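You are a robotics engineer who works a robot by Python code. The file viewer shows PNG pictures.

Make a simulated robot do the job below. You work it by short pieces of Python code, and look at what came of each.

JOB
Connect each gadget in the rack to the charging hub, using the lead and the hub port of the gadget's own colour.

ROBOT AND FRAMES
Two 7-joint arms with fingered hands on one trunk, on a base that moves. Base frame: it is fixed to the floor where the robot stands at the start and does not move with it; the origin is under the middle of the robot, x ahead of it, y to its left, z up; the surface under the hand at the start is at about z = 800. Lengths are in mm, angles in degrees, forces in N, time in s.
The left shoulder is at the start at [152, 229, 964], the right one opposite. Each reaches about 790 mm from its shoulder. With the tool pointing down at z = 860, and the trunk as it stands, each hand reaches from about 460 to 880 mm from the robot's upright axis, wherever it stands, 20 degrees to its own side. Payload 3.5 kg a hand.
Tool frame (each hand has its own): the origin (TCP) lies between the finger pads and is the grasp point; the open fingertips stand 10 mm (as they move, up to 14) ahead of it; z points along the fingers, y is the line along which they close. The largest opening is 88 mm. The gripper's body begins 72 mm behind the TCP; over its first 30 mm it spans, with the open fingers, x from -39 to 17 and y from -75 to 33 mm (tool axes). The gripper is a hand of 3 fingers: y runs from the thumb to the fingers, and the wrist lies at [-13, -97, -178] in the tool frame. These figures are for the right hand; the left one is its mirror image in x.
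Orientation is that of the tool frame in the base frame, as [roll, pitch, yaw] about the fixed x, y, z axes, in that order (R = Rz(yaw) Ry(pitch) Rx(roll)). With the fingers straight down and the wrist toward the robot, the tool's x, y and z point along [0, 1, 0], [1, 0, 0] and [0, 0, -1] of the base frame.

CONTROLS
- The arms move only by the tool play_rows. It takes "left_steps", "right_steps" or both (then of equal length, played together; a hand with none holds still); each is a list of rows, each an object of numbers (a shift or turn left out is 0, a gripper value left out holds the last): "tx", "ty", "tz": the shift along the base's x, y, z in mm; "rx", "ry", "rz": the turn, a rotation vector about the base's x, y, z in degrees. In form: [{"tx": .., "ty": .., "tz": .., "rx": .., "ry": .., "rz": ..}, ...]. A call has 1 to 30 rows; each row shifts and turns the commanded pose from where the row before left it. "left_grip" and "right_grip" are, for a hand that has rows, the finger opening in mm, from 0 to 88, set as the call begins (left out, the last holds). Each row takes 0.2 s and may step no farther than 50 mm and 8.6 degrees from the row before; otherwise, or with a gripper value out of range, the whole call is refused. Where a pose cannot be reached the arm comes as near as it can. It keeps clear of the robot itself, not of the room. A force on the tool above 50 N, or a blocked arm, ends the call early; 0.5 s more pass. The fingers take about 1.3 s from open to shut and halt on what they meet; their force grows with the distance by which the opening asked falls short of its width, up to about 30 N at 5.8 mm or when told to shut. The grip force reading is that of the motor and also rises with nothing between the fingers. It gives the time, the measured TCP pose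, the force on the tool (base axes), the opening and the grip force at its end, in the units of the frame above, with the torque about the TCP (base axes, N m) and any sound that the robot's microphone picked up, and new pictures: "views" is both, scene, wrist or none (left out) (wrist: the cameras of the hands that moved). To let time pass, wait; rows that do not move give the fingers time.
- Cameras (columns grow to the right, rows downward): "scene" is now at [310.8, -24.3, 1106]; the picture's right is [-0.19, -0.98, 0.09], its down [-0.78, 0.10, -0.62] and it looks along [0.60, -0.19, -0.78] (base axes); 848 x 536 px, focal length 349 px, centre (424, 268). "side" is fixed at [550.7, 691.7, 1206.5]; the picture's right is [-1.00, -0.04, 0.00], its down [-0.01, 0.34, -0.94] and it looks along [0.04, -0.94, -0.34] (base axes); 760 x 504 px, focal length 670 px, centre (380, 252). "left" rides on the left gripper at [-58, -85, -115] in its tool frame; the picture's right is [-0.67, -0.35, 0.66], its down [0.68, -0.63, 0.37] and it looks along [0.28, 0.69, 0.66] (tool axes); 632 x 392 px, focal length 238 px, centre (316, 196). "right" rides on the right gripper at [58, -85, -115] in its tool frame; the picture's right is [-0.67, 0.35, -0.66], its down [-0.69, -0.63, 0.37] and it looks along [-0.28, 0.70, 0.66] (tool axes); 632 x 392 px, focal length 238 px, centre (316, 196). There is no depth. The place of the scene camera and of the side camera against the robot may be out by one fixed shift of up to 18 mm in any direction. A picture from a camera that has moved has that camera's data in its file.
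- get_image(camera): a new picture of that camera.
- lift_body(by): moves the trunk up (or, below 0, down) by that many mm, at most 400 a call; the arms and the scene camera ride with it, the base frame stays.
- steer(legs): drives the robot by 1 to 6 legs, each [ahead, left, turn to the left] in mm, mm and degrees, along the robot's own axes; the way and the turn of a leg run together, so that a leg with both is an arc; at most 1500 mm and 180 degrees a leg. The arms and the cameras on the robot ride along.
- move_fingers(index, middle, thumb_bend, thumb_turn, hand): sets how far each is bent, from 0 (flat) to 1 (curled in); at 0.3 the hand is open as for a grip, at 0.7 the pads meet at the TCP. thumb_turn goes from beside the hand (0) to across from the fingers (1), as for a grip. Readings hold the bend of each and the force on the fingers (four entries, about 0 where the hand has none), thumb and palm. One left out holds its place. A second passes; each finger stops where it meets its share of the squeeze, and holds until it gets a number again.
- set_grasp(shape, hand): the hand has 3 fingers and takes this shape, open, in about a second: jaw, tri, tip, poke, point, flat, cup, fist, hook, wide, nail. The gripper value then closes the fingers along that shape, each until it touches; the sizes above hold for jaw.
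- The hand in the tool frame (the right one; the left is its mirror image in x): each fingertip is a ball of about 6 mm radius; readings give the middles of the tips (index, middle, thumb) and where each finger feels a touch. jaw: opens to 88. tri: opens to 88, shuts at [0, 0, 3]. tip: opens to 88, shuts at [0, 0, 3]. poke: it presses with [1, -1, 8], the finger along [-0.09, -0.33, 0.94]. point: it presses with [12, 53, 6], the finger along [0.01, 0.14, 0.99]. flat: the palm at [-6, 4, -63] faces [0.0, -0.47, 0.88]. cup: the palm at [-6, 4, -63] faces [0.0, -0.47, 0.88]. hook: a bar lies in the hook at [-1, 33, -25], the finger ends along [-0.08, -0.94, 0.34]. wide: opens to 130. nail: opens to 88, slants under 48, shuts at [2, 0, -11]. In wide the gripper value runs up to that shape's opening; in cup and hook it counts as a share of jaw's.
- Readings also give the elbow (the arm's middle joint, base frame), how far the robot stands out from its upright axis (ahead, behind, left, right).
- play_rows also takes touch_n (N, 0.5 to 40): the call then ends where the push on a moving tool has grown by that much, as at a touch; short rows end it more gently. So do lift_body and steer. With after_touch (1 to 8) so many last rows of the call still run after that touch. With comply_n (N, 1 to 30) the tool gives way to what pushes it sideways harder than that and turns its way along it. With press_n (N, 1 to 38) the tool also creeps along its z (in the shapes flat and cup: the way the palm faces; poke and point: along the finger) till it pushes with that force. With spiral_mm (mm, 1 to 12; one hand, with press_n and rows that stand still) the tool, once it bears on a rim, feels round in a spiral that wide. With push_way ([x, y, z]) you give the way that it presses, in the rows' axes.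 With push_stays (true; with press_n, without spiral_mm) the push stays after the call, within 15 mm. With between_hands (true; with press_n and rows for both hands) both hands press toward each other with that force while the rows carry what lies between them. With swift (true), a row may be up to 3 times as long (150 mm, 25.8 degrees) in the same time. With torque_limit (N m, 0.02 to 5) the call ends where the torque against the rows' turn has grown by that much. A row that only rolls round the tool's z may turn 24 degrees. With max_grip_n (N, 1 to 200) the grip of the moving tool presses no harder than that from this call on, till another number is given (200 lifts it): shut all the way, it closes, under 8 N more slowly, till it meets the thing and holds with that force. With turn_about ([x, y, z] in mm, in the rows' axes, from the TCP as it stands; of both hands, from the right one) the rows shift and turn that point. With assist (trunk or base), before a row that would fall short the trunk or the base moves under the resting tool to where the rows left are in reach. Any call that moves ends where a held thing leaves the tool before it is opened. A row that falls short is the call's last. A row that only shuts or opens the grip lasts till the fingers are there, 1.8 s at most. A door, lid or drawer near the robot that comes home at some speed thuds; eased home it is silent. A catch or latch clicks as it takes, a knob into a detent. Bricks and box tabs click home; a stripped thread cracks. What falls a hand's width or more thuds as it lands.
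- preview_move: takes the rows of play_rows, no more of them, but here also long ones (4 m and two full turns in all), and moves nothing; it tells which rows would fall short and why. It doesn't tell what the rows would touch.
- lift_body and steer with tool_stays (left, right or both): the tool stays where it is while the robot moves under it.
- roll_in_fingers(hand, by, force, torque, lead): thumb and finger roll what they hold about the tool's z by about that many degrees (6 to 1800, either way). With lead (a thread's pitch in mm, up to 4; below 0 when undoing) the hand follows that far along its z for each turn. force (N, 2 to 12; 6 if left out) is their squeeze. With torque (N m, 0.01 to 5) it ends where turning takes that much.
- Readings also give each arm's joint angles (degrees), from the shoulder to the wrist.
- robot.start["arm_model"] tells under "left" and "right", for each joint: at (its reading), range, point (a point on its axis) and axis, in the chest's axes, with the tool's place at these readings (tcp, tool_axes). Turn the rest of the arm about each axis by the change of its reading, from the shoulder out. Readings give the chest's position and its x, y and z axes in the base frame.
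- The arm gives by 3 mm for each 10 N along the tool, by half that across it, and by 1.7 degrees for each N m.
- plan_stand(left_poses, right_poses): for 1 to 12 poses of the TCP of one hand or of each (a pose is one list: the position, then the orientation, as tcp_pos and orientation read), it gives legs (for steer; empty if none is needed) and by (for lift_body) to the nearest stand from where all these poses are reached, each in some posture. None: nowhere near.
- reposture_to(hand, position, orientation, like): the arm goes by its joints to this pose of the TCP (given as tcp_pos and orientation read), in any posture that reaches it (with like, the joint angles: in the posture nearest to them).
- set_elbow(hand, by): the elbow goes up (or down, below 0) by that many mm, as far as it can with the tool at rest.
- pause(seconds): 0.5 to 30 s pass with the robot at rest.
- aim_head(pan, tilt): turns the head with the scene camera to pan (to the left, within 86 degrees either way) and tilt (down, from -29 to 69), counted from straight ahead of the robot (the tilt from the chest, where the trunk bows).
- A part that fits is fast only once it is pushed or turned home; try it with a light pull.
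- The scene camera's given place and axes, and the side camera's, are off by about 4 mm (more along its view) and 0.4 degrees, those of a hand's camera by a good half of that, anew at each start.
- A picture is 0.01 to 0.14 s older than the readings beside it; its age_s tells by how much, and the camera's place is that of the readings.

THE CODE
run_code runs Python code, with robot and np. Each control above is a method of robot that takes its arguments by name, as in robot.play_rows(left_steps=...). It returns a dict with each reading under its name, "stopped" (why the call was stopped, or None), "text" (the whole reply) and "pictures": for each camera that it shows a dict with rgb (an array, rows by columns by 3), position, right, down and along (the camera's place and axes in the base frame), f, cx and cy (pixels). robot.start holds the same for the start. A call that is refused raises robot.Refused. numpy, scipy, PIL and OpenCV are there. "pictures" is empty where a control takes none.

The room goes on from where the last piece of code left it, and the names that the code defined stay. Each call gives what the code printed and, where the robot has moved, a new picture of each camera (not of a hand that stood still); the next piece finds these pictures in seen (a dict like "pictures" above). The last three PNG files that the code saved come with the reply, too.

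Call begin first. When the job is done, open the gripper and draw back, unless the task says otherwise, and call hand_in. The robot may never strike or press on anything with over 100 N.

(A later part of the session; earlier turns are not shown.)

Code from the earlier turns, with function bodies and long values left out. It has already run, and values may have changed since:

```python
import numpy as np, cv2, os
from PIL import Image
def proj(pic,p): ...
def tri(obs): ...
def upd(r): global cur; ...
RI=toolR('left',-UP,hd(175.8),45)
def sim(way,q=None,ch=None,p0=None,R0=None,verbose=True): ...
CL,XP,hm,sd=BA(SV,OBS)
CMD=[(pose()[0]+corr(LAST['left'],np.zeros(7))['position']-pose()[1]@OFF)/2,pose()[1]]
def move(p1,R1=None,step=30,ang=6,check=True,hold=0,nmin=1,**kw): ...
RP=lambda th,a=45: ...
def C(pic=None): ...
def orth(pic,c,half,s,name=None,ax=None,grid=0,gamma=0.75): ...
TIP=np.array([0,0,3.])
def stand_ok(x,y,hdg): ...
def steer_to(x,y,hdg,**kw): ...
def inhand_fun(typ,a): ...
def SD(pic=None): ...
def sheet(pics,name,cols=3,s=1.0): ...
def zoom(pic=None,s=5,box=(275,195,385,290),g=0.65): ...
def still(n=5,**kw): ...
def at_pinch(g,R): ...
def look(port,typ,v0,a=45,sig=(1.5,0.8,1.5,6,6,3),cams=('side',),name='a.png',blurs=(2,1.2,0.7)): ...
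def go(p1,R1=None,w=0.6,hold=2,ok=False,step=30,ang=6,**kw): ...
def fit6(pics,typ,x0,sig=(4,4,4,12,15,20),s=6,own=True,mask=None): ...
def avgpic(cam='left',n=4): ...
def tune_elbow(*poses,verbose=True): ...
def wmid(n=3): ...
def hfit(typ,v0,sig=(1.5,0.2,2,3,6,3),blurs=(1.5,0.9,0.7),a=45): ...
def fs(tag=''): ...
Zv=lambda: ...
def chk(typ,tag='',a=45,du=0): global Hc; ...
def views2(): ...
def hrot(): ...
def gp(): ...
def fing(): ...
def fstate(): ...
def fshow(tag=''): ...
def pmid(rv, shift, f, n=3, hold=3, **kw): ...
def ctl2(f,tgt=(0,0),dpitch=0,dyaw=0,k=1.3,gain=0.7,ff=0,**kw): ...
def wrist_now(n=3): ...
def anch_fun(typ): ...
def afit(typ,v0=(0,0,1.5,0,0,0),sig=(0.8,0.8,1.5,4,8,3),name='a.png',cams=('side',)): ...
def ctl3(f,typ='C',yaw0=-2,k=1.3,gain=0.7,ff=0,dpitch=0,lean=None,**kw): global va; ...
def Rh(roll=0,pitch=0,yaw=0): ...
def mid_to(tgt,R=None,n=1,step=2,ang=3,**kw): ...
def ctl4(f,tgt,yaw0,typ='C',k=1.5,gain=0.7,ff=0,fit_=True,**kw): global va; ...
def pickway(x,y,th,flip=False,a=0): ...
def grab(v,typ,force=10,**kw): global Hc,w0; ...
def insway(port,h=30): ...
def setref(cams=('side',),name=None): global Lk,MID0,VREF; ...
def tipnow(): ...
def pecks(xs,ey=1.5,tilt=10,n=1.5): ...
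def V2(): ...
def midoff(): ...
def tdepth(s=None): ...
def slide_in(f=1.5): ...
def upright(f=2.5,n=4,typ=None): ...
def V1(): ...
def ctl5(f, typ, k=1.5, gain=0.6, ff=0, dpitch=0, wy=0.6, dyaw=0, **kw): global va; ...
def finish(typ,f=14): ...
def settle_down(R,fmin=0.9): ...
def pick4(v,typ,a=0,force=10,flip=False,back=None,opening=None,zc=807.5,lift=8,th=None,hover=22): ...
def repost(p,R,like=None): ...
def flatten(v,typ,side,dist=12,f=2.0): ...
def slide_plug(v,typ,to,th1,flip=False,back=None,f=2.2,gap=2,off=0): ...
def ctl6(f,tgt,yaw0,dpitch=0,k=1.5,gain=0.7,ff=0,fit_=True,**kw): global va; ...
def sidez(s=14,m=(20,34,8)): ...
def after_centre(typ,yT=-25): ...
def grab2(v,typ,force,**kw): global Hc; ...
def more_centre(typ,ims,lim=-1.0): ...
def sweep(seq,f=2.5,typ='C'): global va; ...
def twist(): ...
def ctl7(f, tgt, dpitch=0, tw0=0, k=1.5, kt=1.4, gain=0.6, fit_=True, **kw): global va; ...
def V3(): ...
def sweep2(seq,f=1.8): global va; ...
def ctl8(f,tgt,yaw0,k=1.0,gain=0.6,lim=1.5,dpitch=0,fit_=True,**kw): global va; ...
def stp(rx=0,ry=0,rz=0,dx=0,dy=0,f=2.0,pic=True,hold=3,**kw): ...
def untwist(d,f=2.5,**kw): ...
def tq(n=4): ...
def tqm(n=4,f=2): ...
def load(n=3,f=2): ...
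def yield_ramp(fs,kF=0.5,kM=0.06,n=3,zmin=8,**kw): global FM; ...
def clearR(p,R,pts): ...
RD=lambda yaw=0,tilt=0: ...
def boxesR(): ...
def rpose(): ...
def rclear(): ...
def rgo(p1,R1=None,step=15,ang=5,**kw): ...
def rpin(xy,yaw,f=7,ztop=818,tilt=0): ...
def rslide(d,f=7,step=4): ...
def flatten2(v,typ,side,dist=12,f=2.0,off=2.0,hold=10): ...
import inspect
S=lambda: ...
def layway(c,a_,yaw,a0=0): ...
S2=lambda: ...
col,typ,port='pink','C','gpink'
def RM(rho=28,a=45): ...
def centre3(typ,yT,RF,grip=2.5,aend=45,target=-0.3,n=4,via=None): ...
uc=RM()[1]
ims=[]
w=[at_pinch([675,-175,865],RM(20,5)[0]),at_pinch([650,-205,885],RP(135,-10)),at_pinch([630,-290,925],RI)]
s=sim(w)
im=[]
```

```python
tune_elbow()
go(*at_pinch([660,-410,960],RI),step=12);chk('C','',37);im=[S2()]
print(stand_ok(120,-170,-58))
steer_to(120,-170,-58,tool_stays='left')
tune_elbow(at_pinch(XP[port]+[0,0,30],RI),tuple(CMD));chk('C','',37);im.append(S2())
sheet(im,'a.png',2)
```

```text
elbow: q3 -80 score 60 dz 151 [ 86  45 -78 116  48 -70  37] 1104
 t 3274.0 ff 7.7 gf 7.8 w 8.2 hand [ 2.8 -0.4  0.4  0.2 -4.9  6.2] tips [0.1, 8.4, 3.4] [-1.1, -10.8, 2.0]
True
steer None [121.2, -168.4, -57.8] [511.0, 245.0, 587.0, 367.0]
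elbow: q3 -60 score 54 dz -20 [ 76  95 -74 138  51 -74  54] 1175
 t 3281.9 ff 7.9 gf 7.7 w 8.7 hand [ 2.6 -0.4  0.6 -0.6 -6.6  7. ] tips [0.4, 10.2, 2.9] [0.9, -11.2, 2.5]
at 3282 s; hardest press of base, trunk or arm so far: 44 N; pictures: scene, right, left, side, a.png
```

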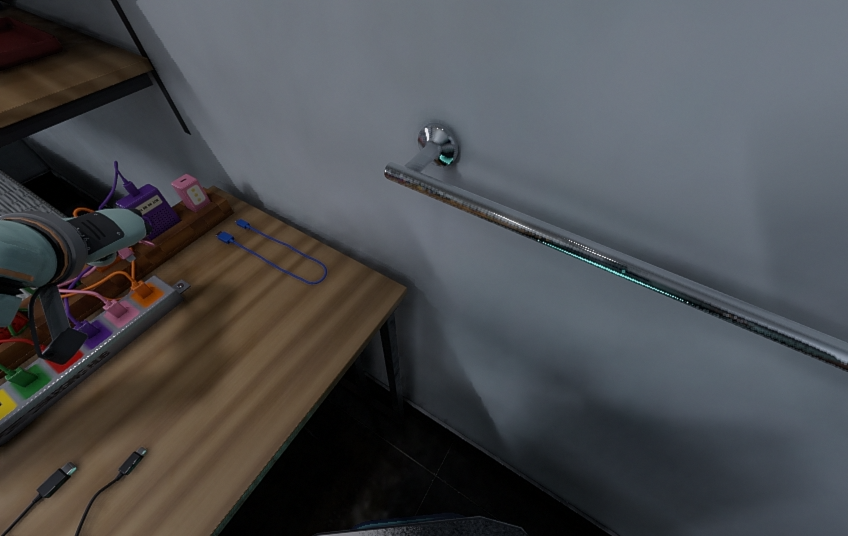

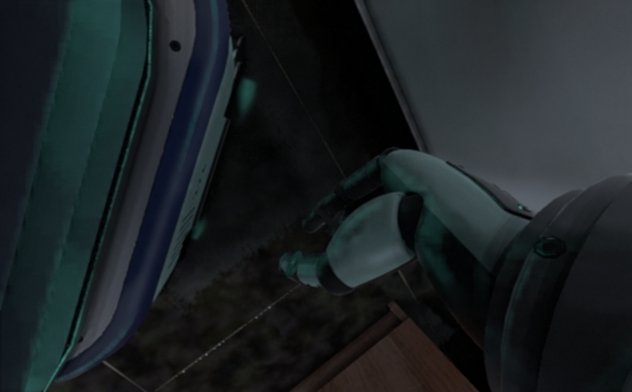

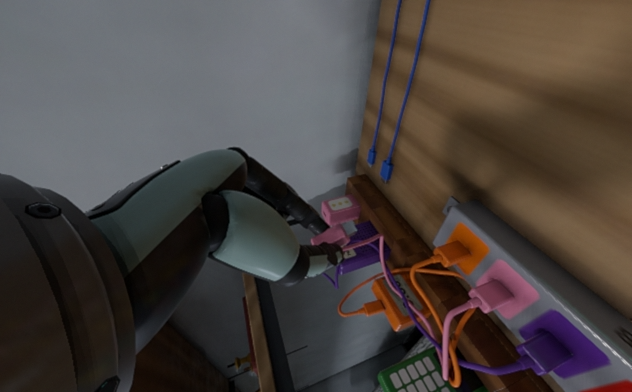

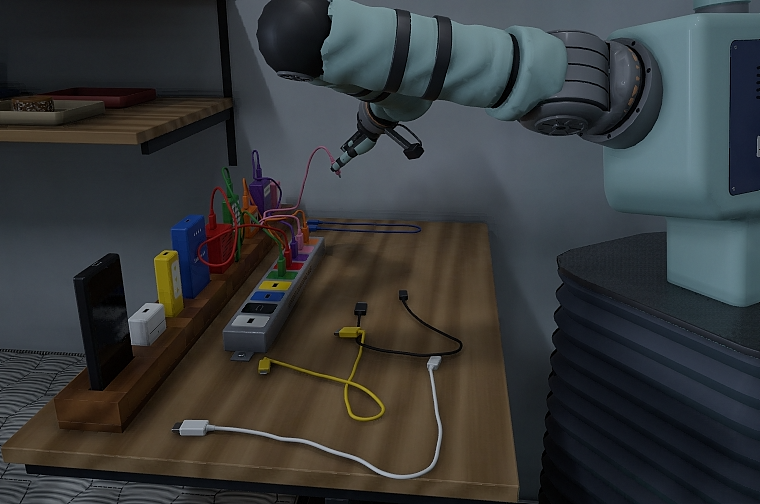

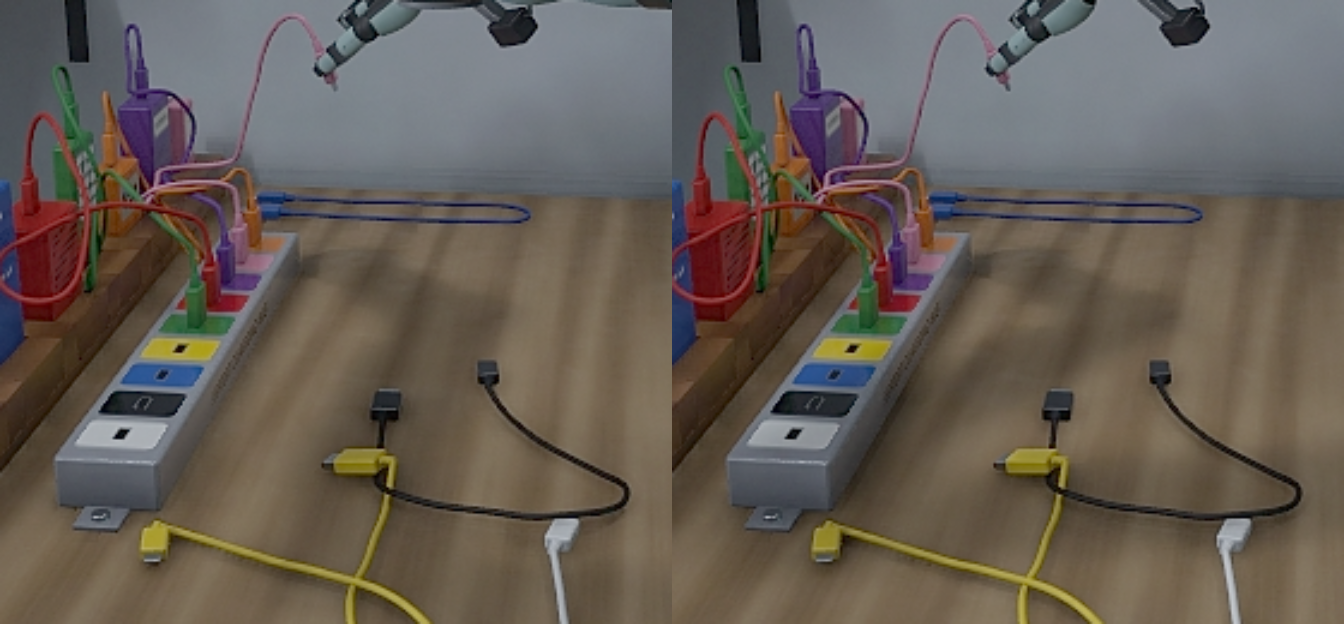

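```python
w=[at_pinch([720,-520,965],RI),at_pinch([770,-575,955],RI),at_pinch(XP[port]+[0,0,45],RI),at_pinch(XP[port]+[0,0,20],Rh(10,-5,0)),at_pinch(XP[port]+[0,0,15],Rh(0,20,0))]
print(sim(w))
go(*w[0],step=12);chk('C','',37);go(*w[1],step=10);chk('C','',37)
upd(robot.aim_head(pan=25,tilt=38))
```

```text
   [ 717.88 -519.84  967.12] q [ 82.  77. -75. 109.  55. -66.  38.] err 0.0 elb [ 665. -137. 1151.] (87.1, 'wall', 'h8')
   [ 767.88 -574.84  957.12] q [ 84.  67. -76.  88.  57. -56.  25.] err 0.0 elb [ 658. -186. 1136.] (35.9, 'wall', 'h8')
   [ 805.01 -582.19  937.69] q [ 82.  65. -77.  77.  57. -47.  17.] err 0.0 elb [ 655. -197. 1124.] (31.3, 'wall', 'h8')
   [ 804.81 -582.53  912.47] q [ 84.  59. -80.  73.  58. -55.  14.] err 0.0 elb [ 646. -223. 1116.] (15.1, 'purple', 'h11')
   [ 805.87 -582.25  908.29] q [ 82.  61. -74.  61.  94. -45. -10.] err 0.0 elb [ 649. -215. 1115.] (10.5, 'purple', 'h11')
(array([ 81.88,  60.59, -74.15,  60.81,  93.96, -45.31,  -9.88]), np.float64(0.048298711607858216), (10.5, 'purple', 'h11'))
 t 3286.1 ff 7.9 gf 8.6 w 8.7 hand [ 2.2 -0.4  0.6 -1.  -5.2  8.6] tips [0.4, 10.2, 2.9] [0.9, -11.2, 2.5]
 t 3288.3 ff 7.0 gf 7.7 w 9.5 hand [ 2.4 -0.3 -0.6 -1.2 -1.9  6.8] tips [-1.9, 7.8, 3.1] [0.4, -8.8, 1.2]
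at 3290 s; hardest press of base, trunk or arm so far: 44 N; pictures: scene, left, side
```

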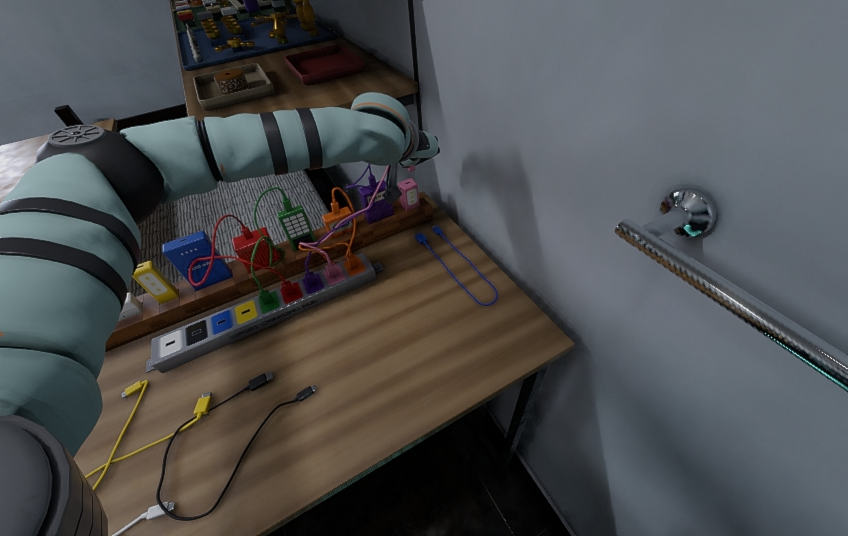

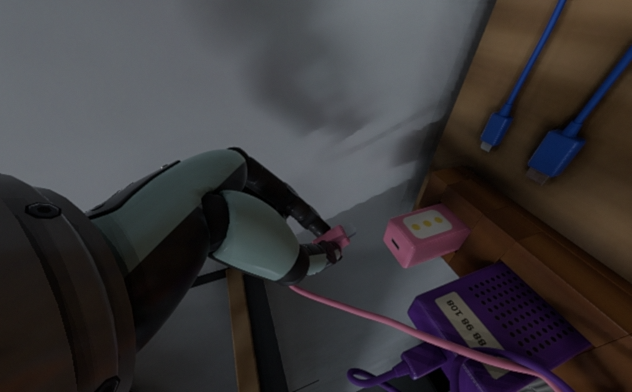

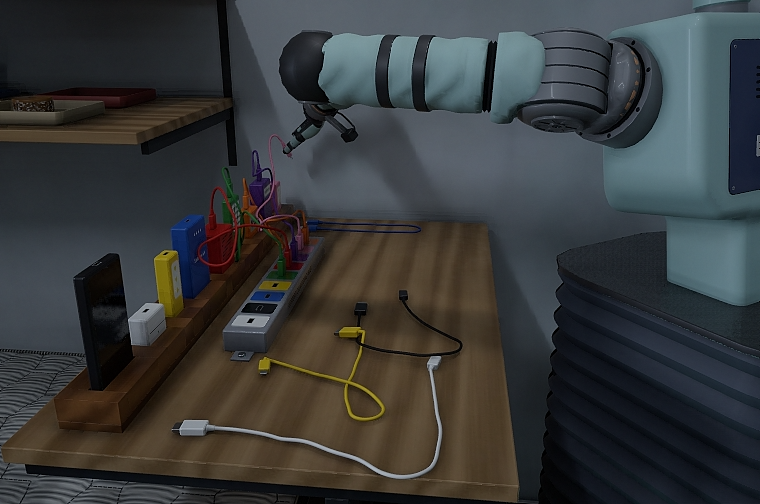

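```python
still(4);print(cur['left_mean force'])
pc=avgpic('scene',4);ps=avgpic('side',4);pw=avgpic(n=4)
sheet([zoom(pc,6,(280,150,430,290),0.6),zoom(ps,6,(210,125,330,265),0.6)],'a.png',2)
Image.fromarray(zoom(pw,8,(300,195,480,285),0.55)).save('b.png')
```

```text
[0.0, 0.09, -0.17]
at 3295 s; hardest press of base, trunk or arm so far: 44 N; pictures: scene, side, a.png, b.png
```

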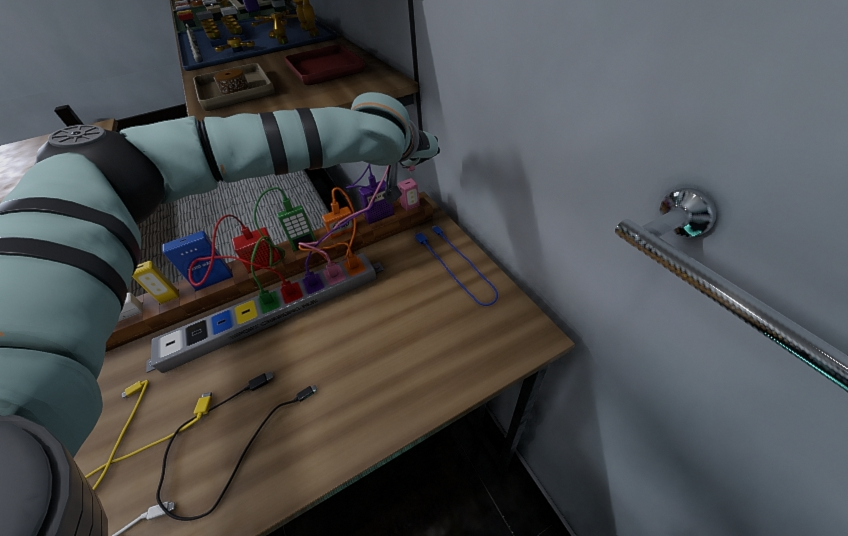

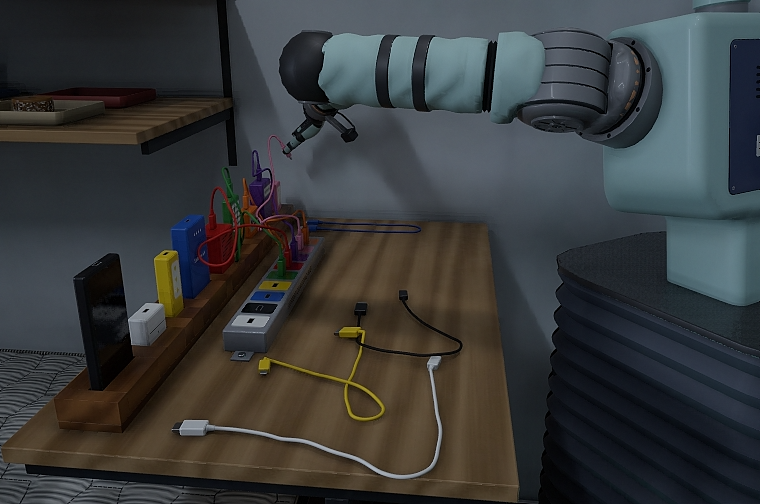

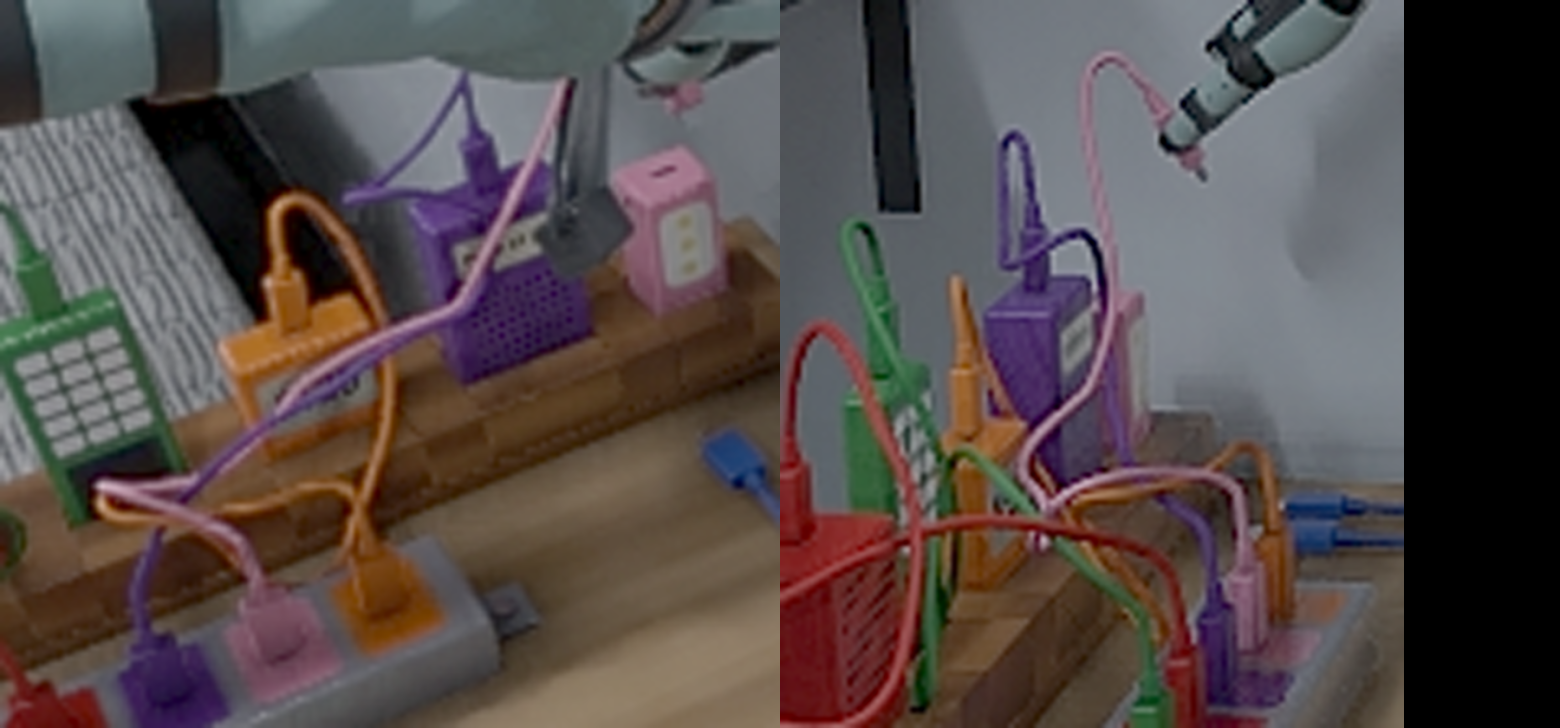

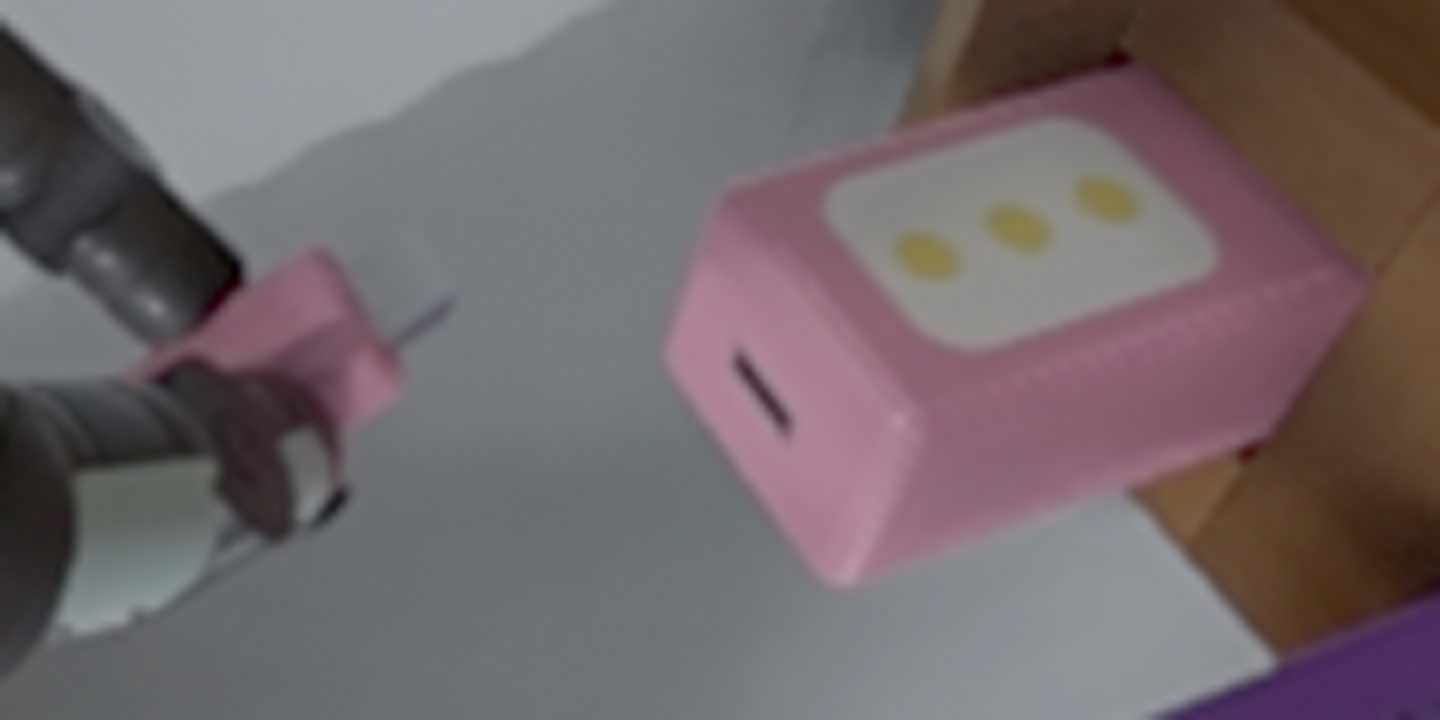

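```python
fs();print(wmid(3));fs()
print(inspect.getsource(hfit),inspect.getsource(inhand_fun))
for a_ in (10,22):
    L_=look(port,'C',np.array([2.5,-0.3,-0.8,0,0,0]),a=a_,sig=(1.5,0.5,2,6,10,5),cams=('side',),name='a%d.png'%a_)
```

```text
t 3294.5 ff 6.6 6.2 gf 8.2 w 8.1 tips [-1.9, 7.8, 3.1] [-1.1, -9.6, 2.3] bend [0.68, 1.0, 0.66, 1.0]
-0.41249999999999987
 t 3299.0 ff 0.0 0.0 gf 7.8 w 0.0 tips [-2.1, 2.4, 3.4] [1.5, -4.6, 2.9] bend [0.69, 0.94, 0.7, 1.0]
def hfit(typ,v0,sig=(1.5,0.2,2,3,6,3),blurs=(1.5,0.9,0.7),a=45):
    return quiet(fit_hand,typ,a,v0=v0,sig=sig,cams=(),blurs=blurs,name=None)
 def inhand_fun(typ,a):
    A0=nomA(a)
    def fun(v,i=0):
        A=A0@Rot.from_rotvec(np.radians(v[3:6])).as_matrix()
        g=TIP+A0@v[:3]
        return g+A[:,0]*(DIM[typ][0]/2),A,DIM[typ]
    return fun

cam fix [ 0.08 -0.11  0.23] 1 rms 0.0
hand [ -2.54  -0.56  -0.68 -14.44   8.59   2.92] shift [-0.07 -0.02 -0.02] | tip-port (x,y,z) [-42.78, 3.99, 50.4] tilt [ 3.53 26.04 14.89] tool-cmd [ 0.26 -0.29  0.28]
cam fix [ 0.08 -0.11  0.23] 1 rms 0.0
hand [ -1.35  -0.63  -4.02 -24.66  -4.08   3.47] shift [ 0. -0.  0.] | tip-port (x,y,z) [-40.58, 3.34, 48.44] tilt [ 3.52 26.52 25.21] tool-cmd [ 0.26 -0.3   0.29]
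at 3301 s; hardest press of base, trunk or arm so far: 44 N; pictures: scene, left, side, a10.png, a22.png
```

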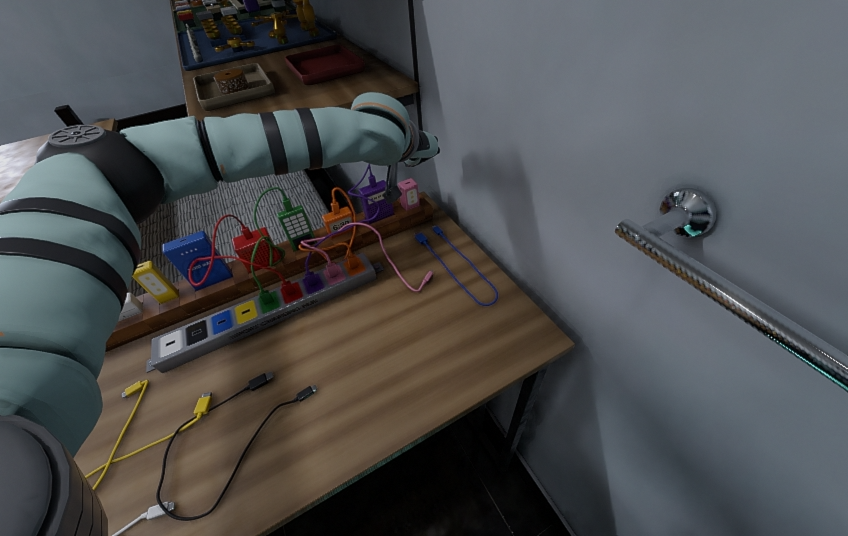

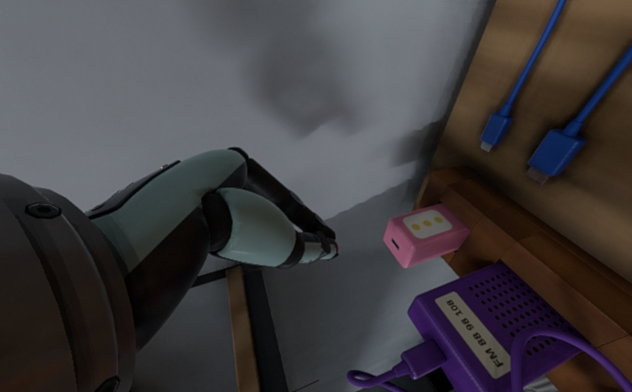

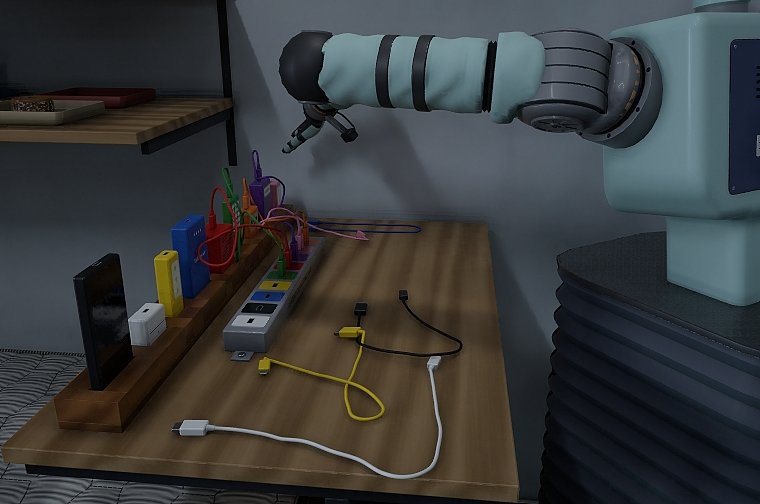

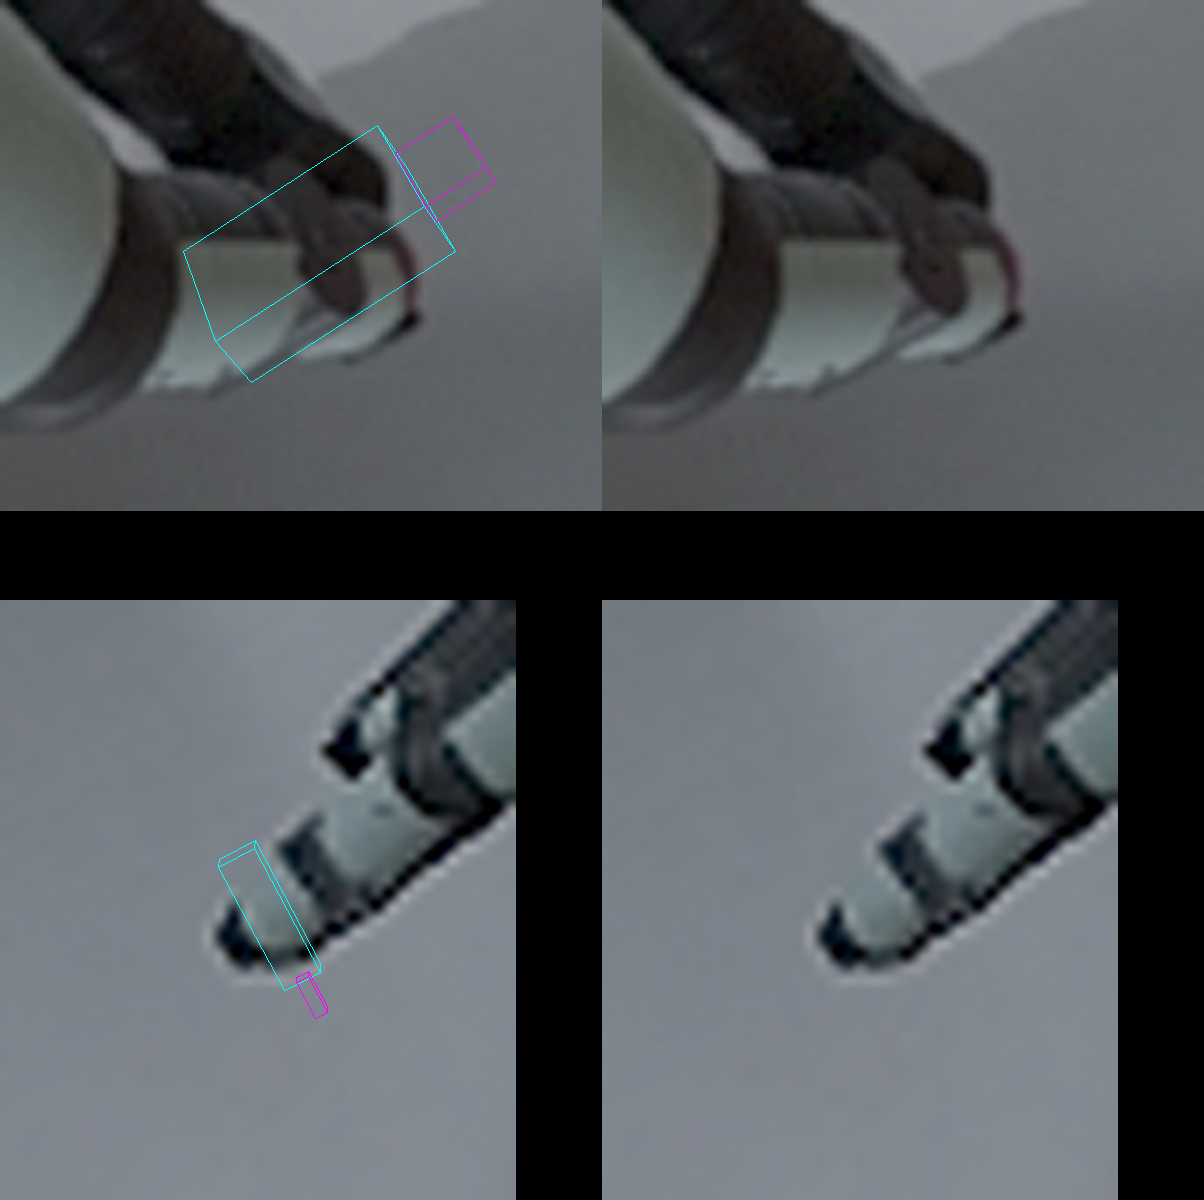

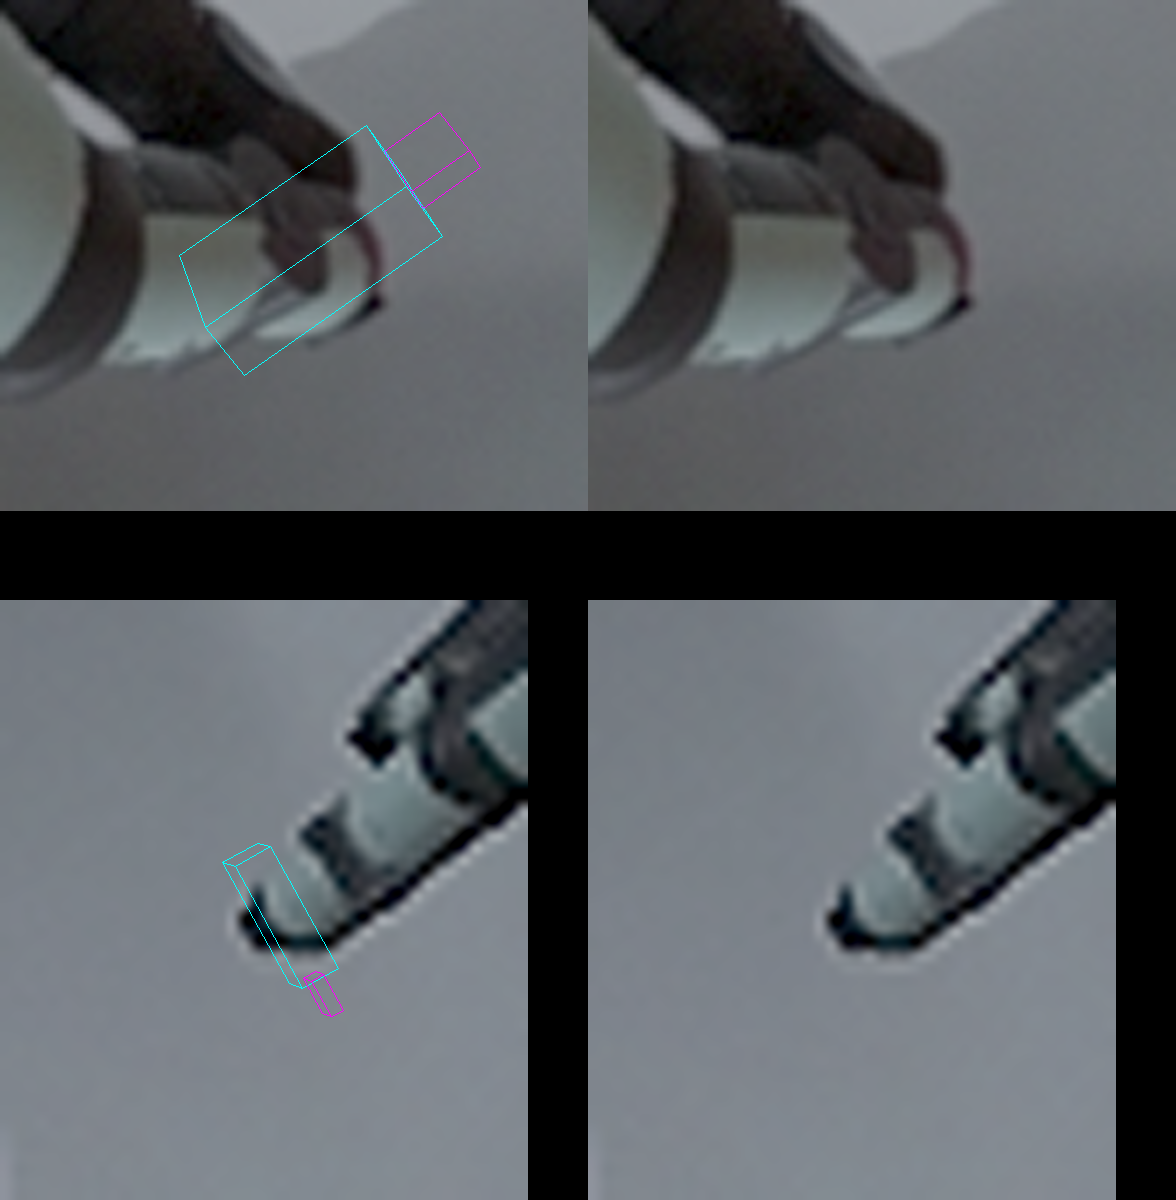

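```python
def slot_px(q,P,r=7):
    u,v_=proj(q,P);x0,y0=int(u-r),int(v_-r);g=q['rgb'][y0:y0+2*r+1,x0:x0+2*r+1].astype(float).sum(2)
    bg=np.median(g);w=np.clip(bg*0.8-g,0,None);yy,xx=np.mgrid[:g.shape[0],:g.shape[1]]
    return x0+(w*xx).sum()/w.sum(),y0+(w*yy).sum()/w.sum()
obs=[];im=[]
for p_,R_ in (([770,-575,955],RI),([800,-590,945],Rh(0,15,0)),([790,-560,985],Rh(0,25,-15)),([780,-595,925],Rh(8,0,10))):
    s=sim([at_pinch(p_,R_)],verbose=False);print(s[1:])
    if s[2][0]<8: continue
    go(*at_pinch(p_,R_),step=10,left_grip=20,max_grip_n=200);still(3)
    q=C(avgpic(n=4));u,v_=slot_px(q,XP[port]);obs.append((q,u,v_));print(np.round([u,v_],1),proj(q,XP[port]).round(1))
    im.append(zoom(q,10,(int(u)-20,int(v_)-20,int(u)+20,int(v_)+20),0.55))
print(tri(obs),XP[port]);sheet(im,'a.png',4)
```

```text
(np.float64(0.04784936292801353), (35.9, 'wall', 'h8'))
[392.4 243.6] [392.4 242.1]
(np.float64(0.26978906576319345), (23.2, 'wall', 'h8'))
[396.3 247.4] [396.1 248.2]
(np.float64(0.07888872590463593), (35.4, 'wall', 'h8'))
[397.5 250.8] [396.2 250.6]
(np.float64(0.12331322686980259), (9.3, 'wall', 'h8'))
[373.1 258.7] [371.1 257.9]
(array([ 806.46, -581.24,  890.85]), [array([ 0.6, -1. ]), array([0.8, 1.4]), array([-0.4, -0.3]), array([-1.1,  0.2])]) [ 807.13 -582.35  890.57]
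at 3312 s; hardest press of base, trunk or arm so far: 44 N; pictures: scene, left, side, a.png
```

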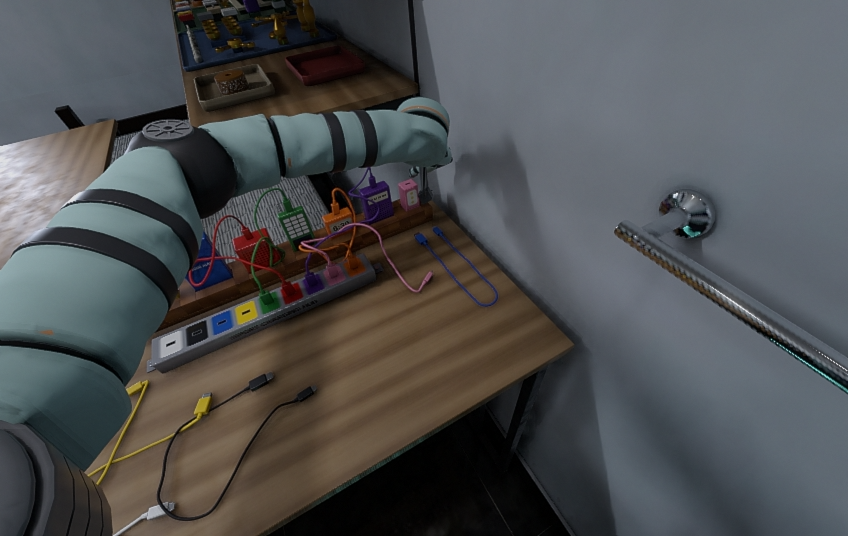

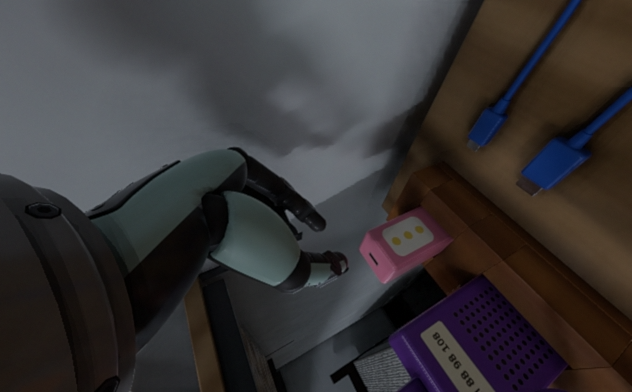

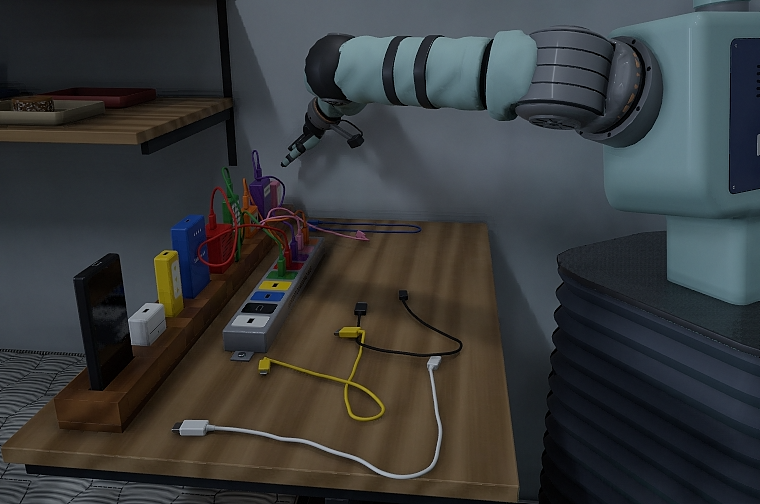

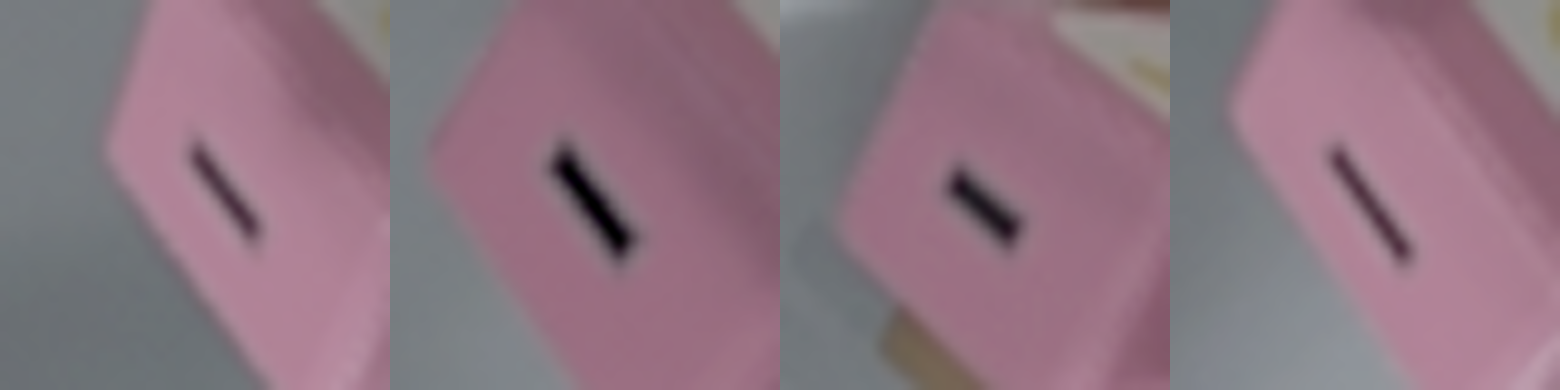

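```python
XP['gpink']=np.array([806.7,-581.6,890.8])
go(*at_pinch([700,-540,950],RI),step=15)
go(*at_pinch([650,-470,880],RP(200,-10)),step=15)
q=C(avgpic(n=3));a=orth(q,[640,-520,803],(130,110),4,grid=20);Image.fromarray(a).save('a.png')
Image.fromarray(zoom(avgpic('side',3),7,(250,190,400,270),0.6)).save('b.png')
```

```text
at 3316 s; hardest press of base, trunk or arm so far: 44 N; pictures: scene, left, side, a.png, b.png
```

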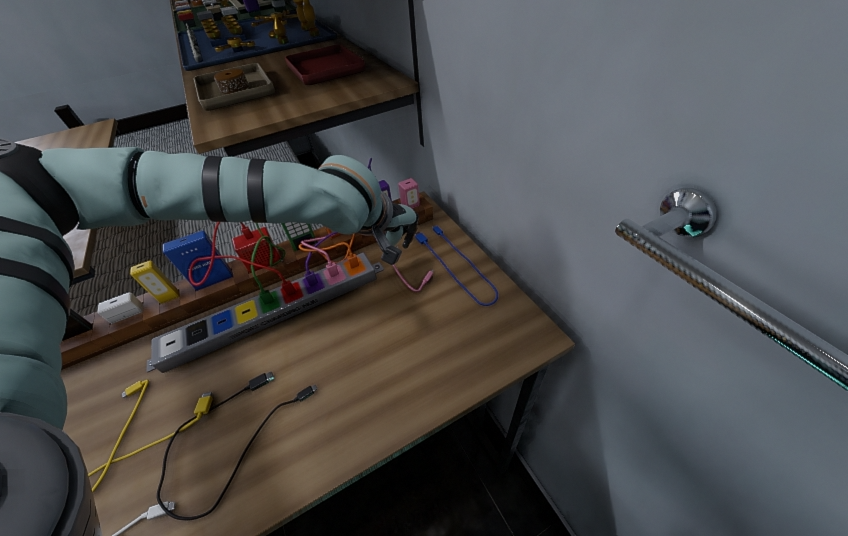

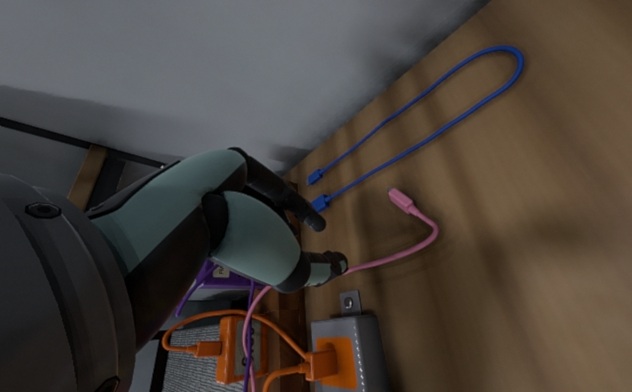

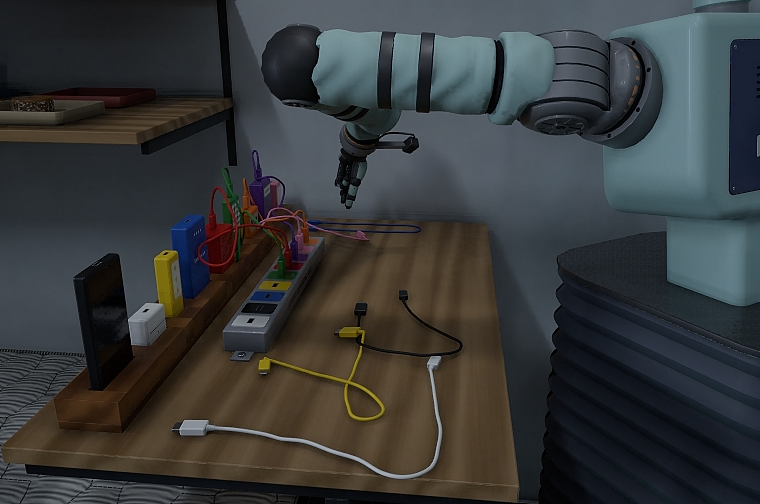

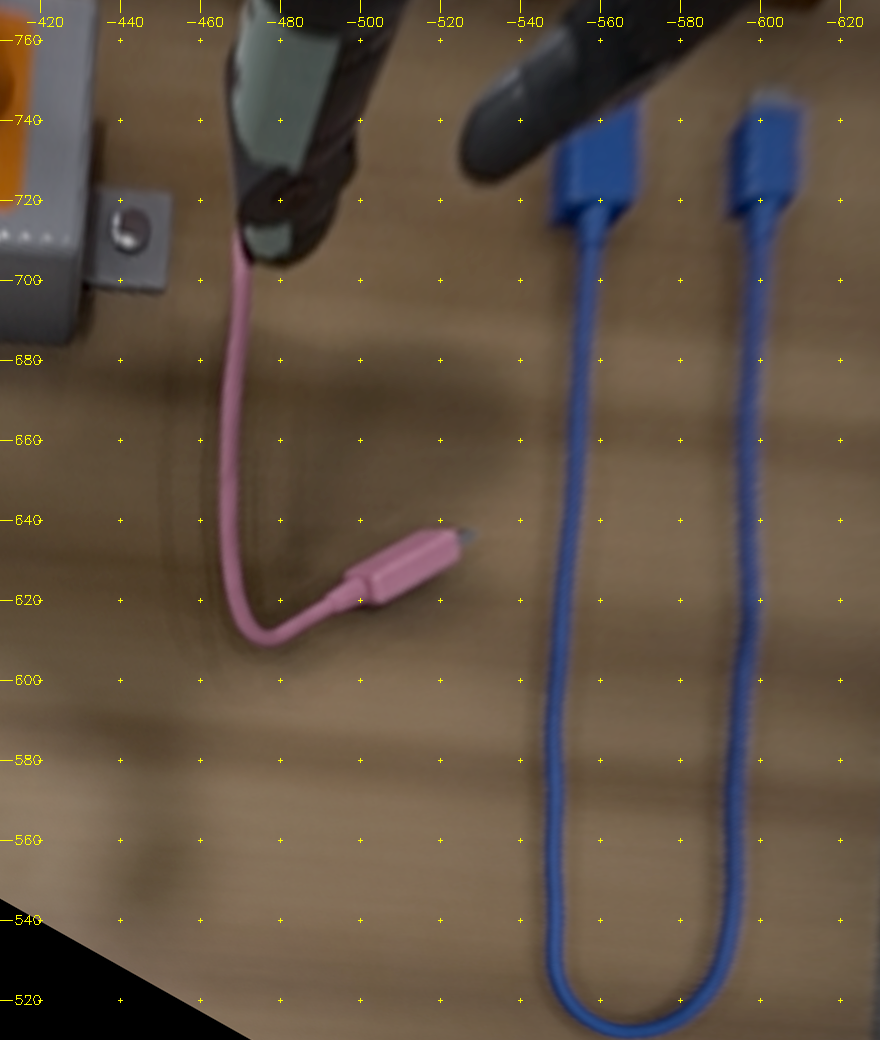

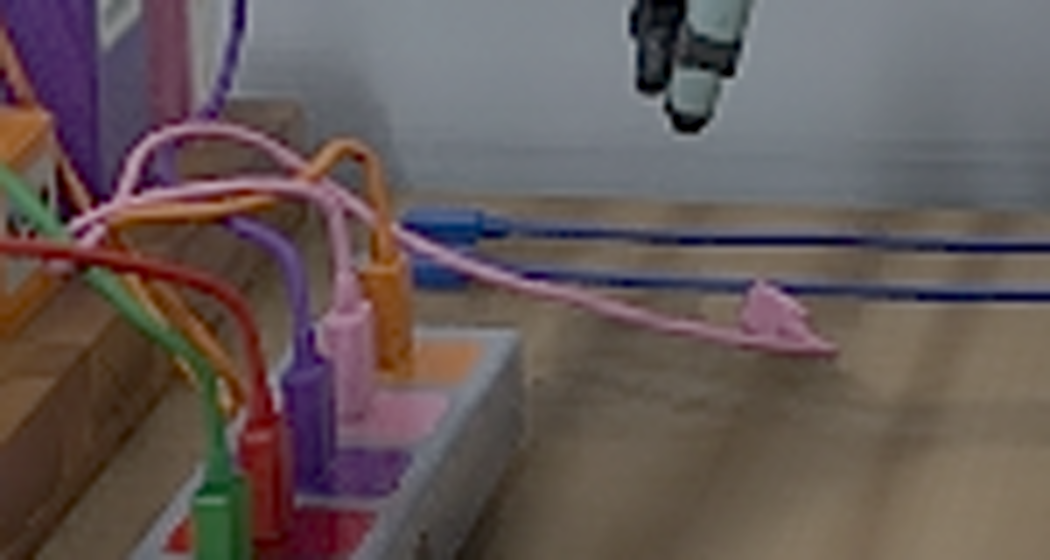

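```python
go(*at_pinch([640,-475,852],RP(235,0)),step=10,left_grip=20)
pics=[C(avgpic(n=3)),SD(avgpic('side',3))];ims=[]
for r0 in (30,60,90,120):
    v,im=fit6(pics,'C',[632,-519,806,297,0,r0],sig=(4,4,3,10,12,15),s=8);ims+=im
sheet(ims,'a.png',4)
```

```text
fit6 [ 637.61 -518.41  801.91  301.27    0.58   28.19] sd [0.31 0.21 0.55 0.37 1.61 0.62] shifts [ 0.1  -0.24  0.81]
fit6 [ 632.1  -518.46  807.25  306.04   -9.48  100.29] sd [0.28 0.14 0.49 1.11 1.11 0.47] shifts [-0.17 -0.1   0.26]
fit6 [ 632.22 -518.42  807.16  305.33   -8.91  101.82] sd [0.27 0.14 0.5  1.13 1.11 0.45] shifts [-0.22 -0.16  0.38]
fit6 [ 632.13 -517.59  807.58  302.03   -4.09  122.7 ] sd [0.27 0.14 0.47 0.88 0.87 0.39] shifts [-0.   -0.01  0.08]
at 3318 s; hardest press of base, trunk or arm so far: 44 N; pictures: scene, left, side, a.png
```

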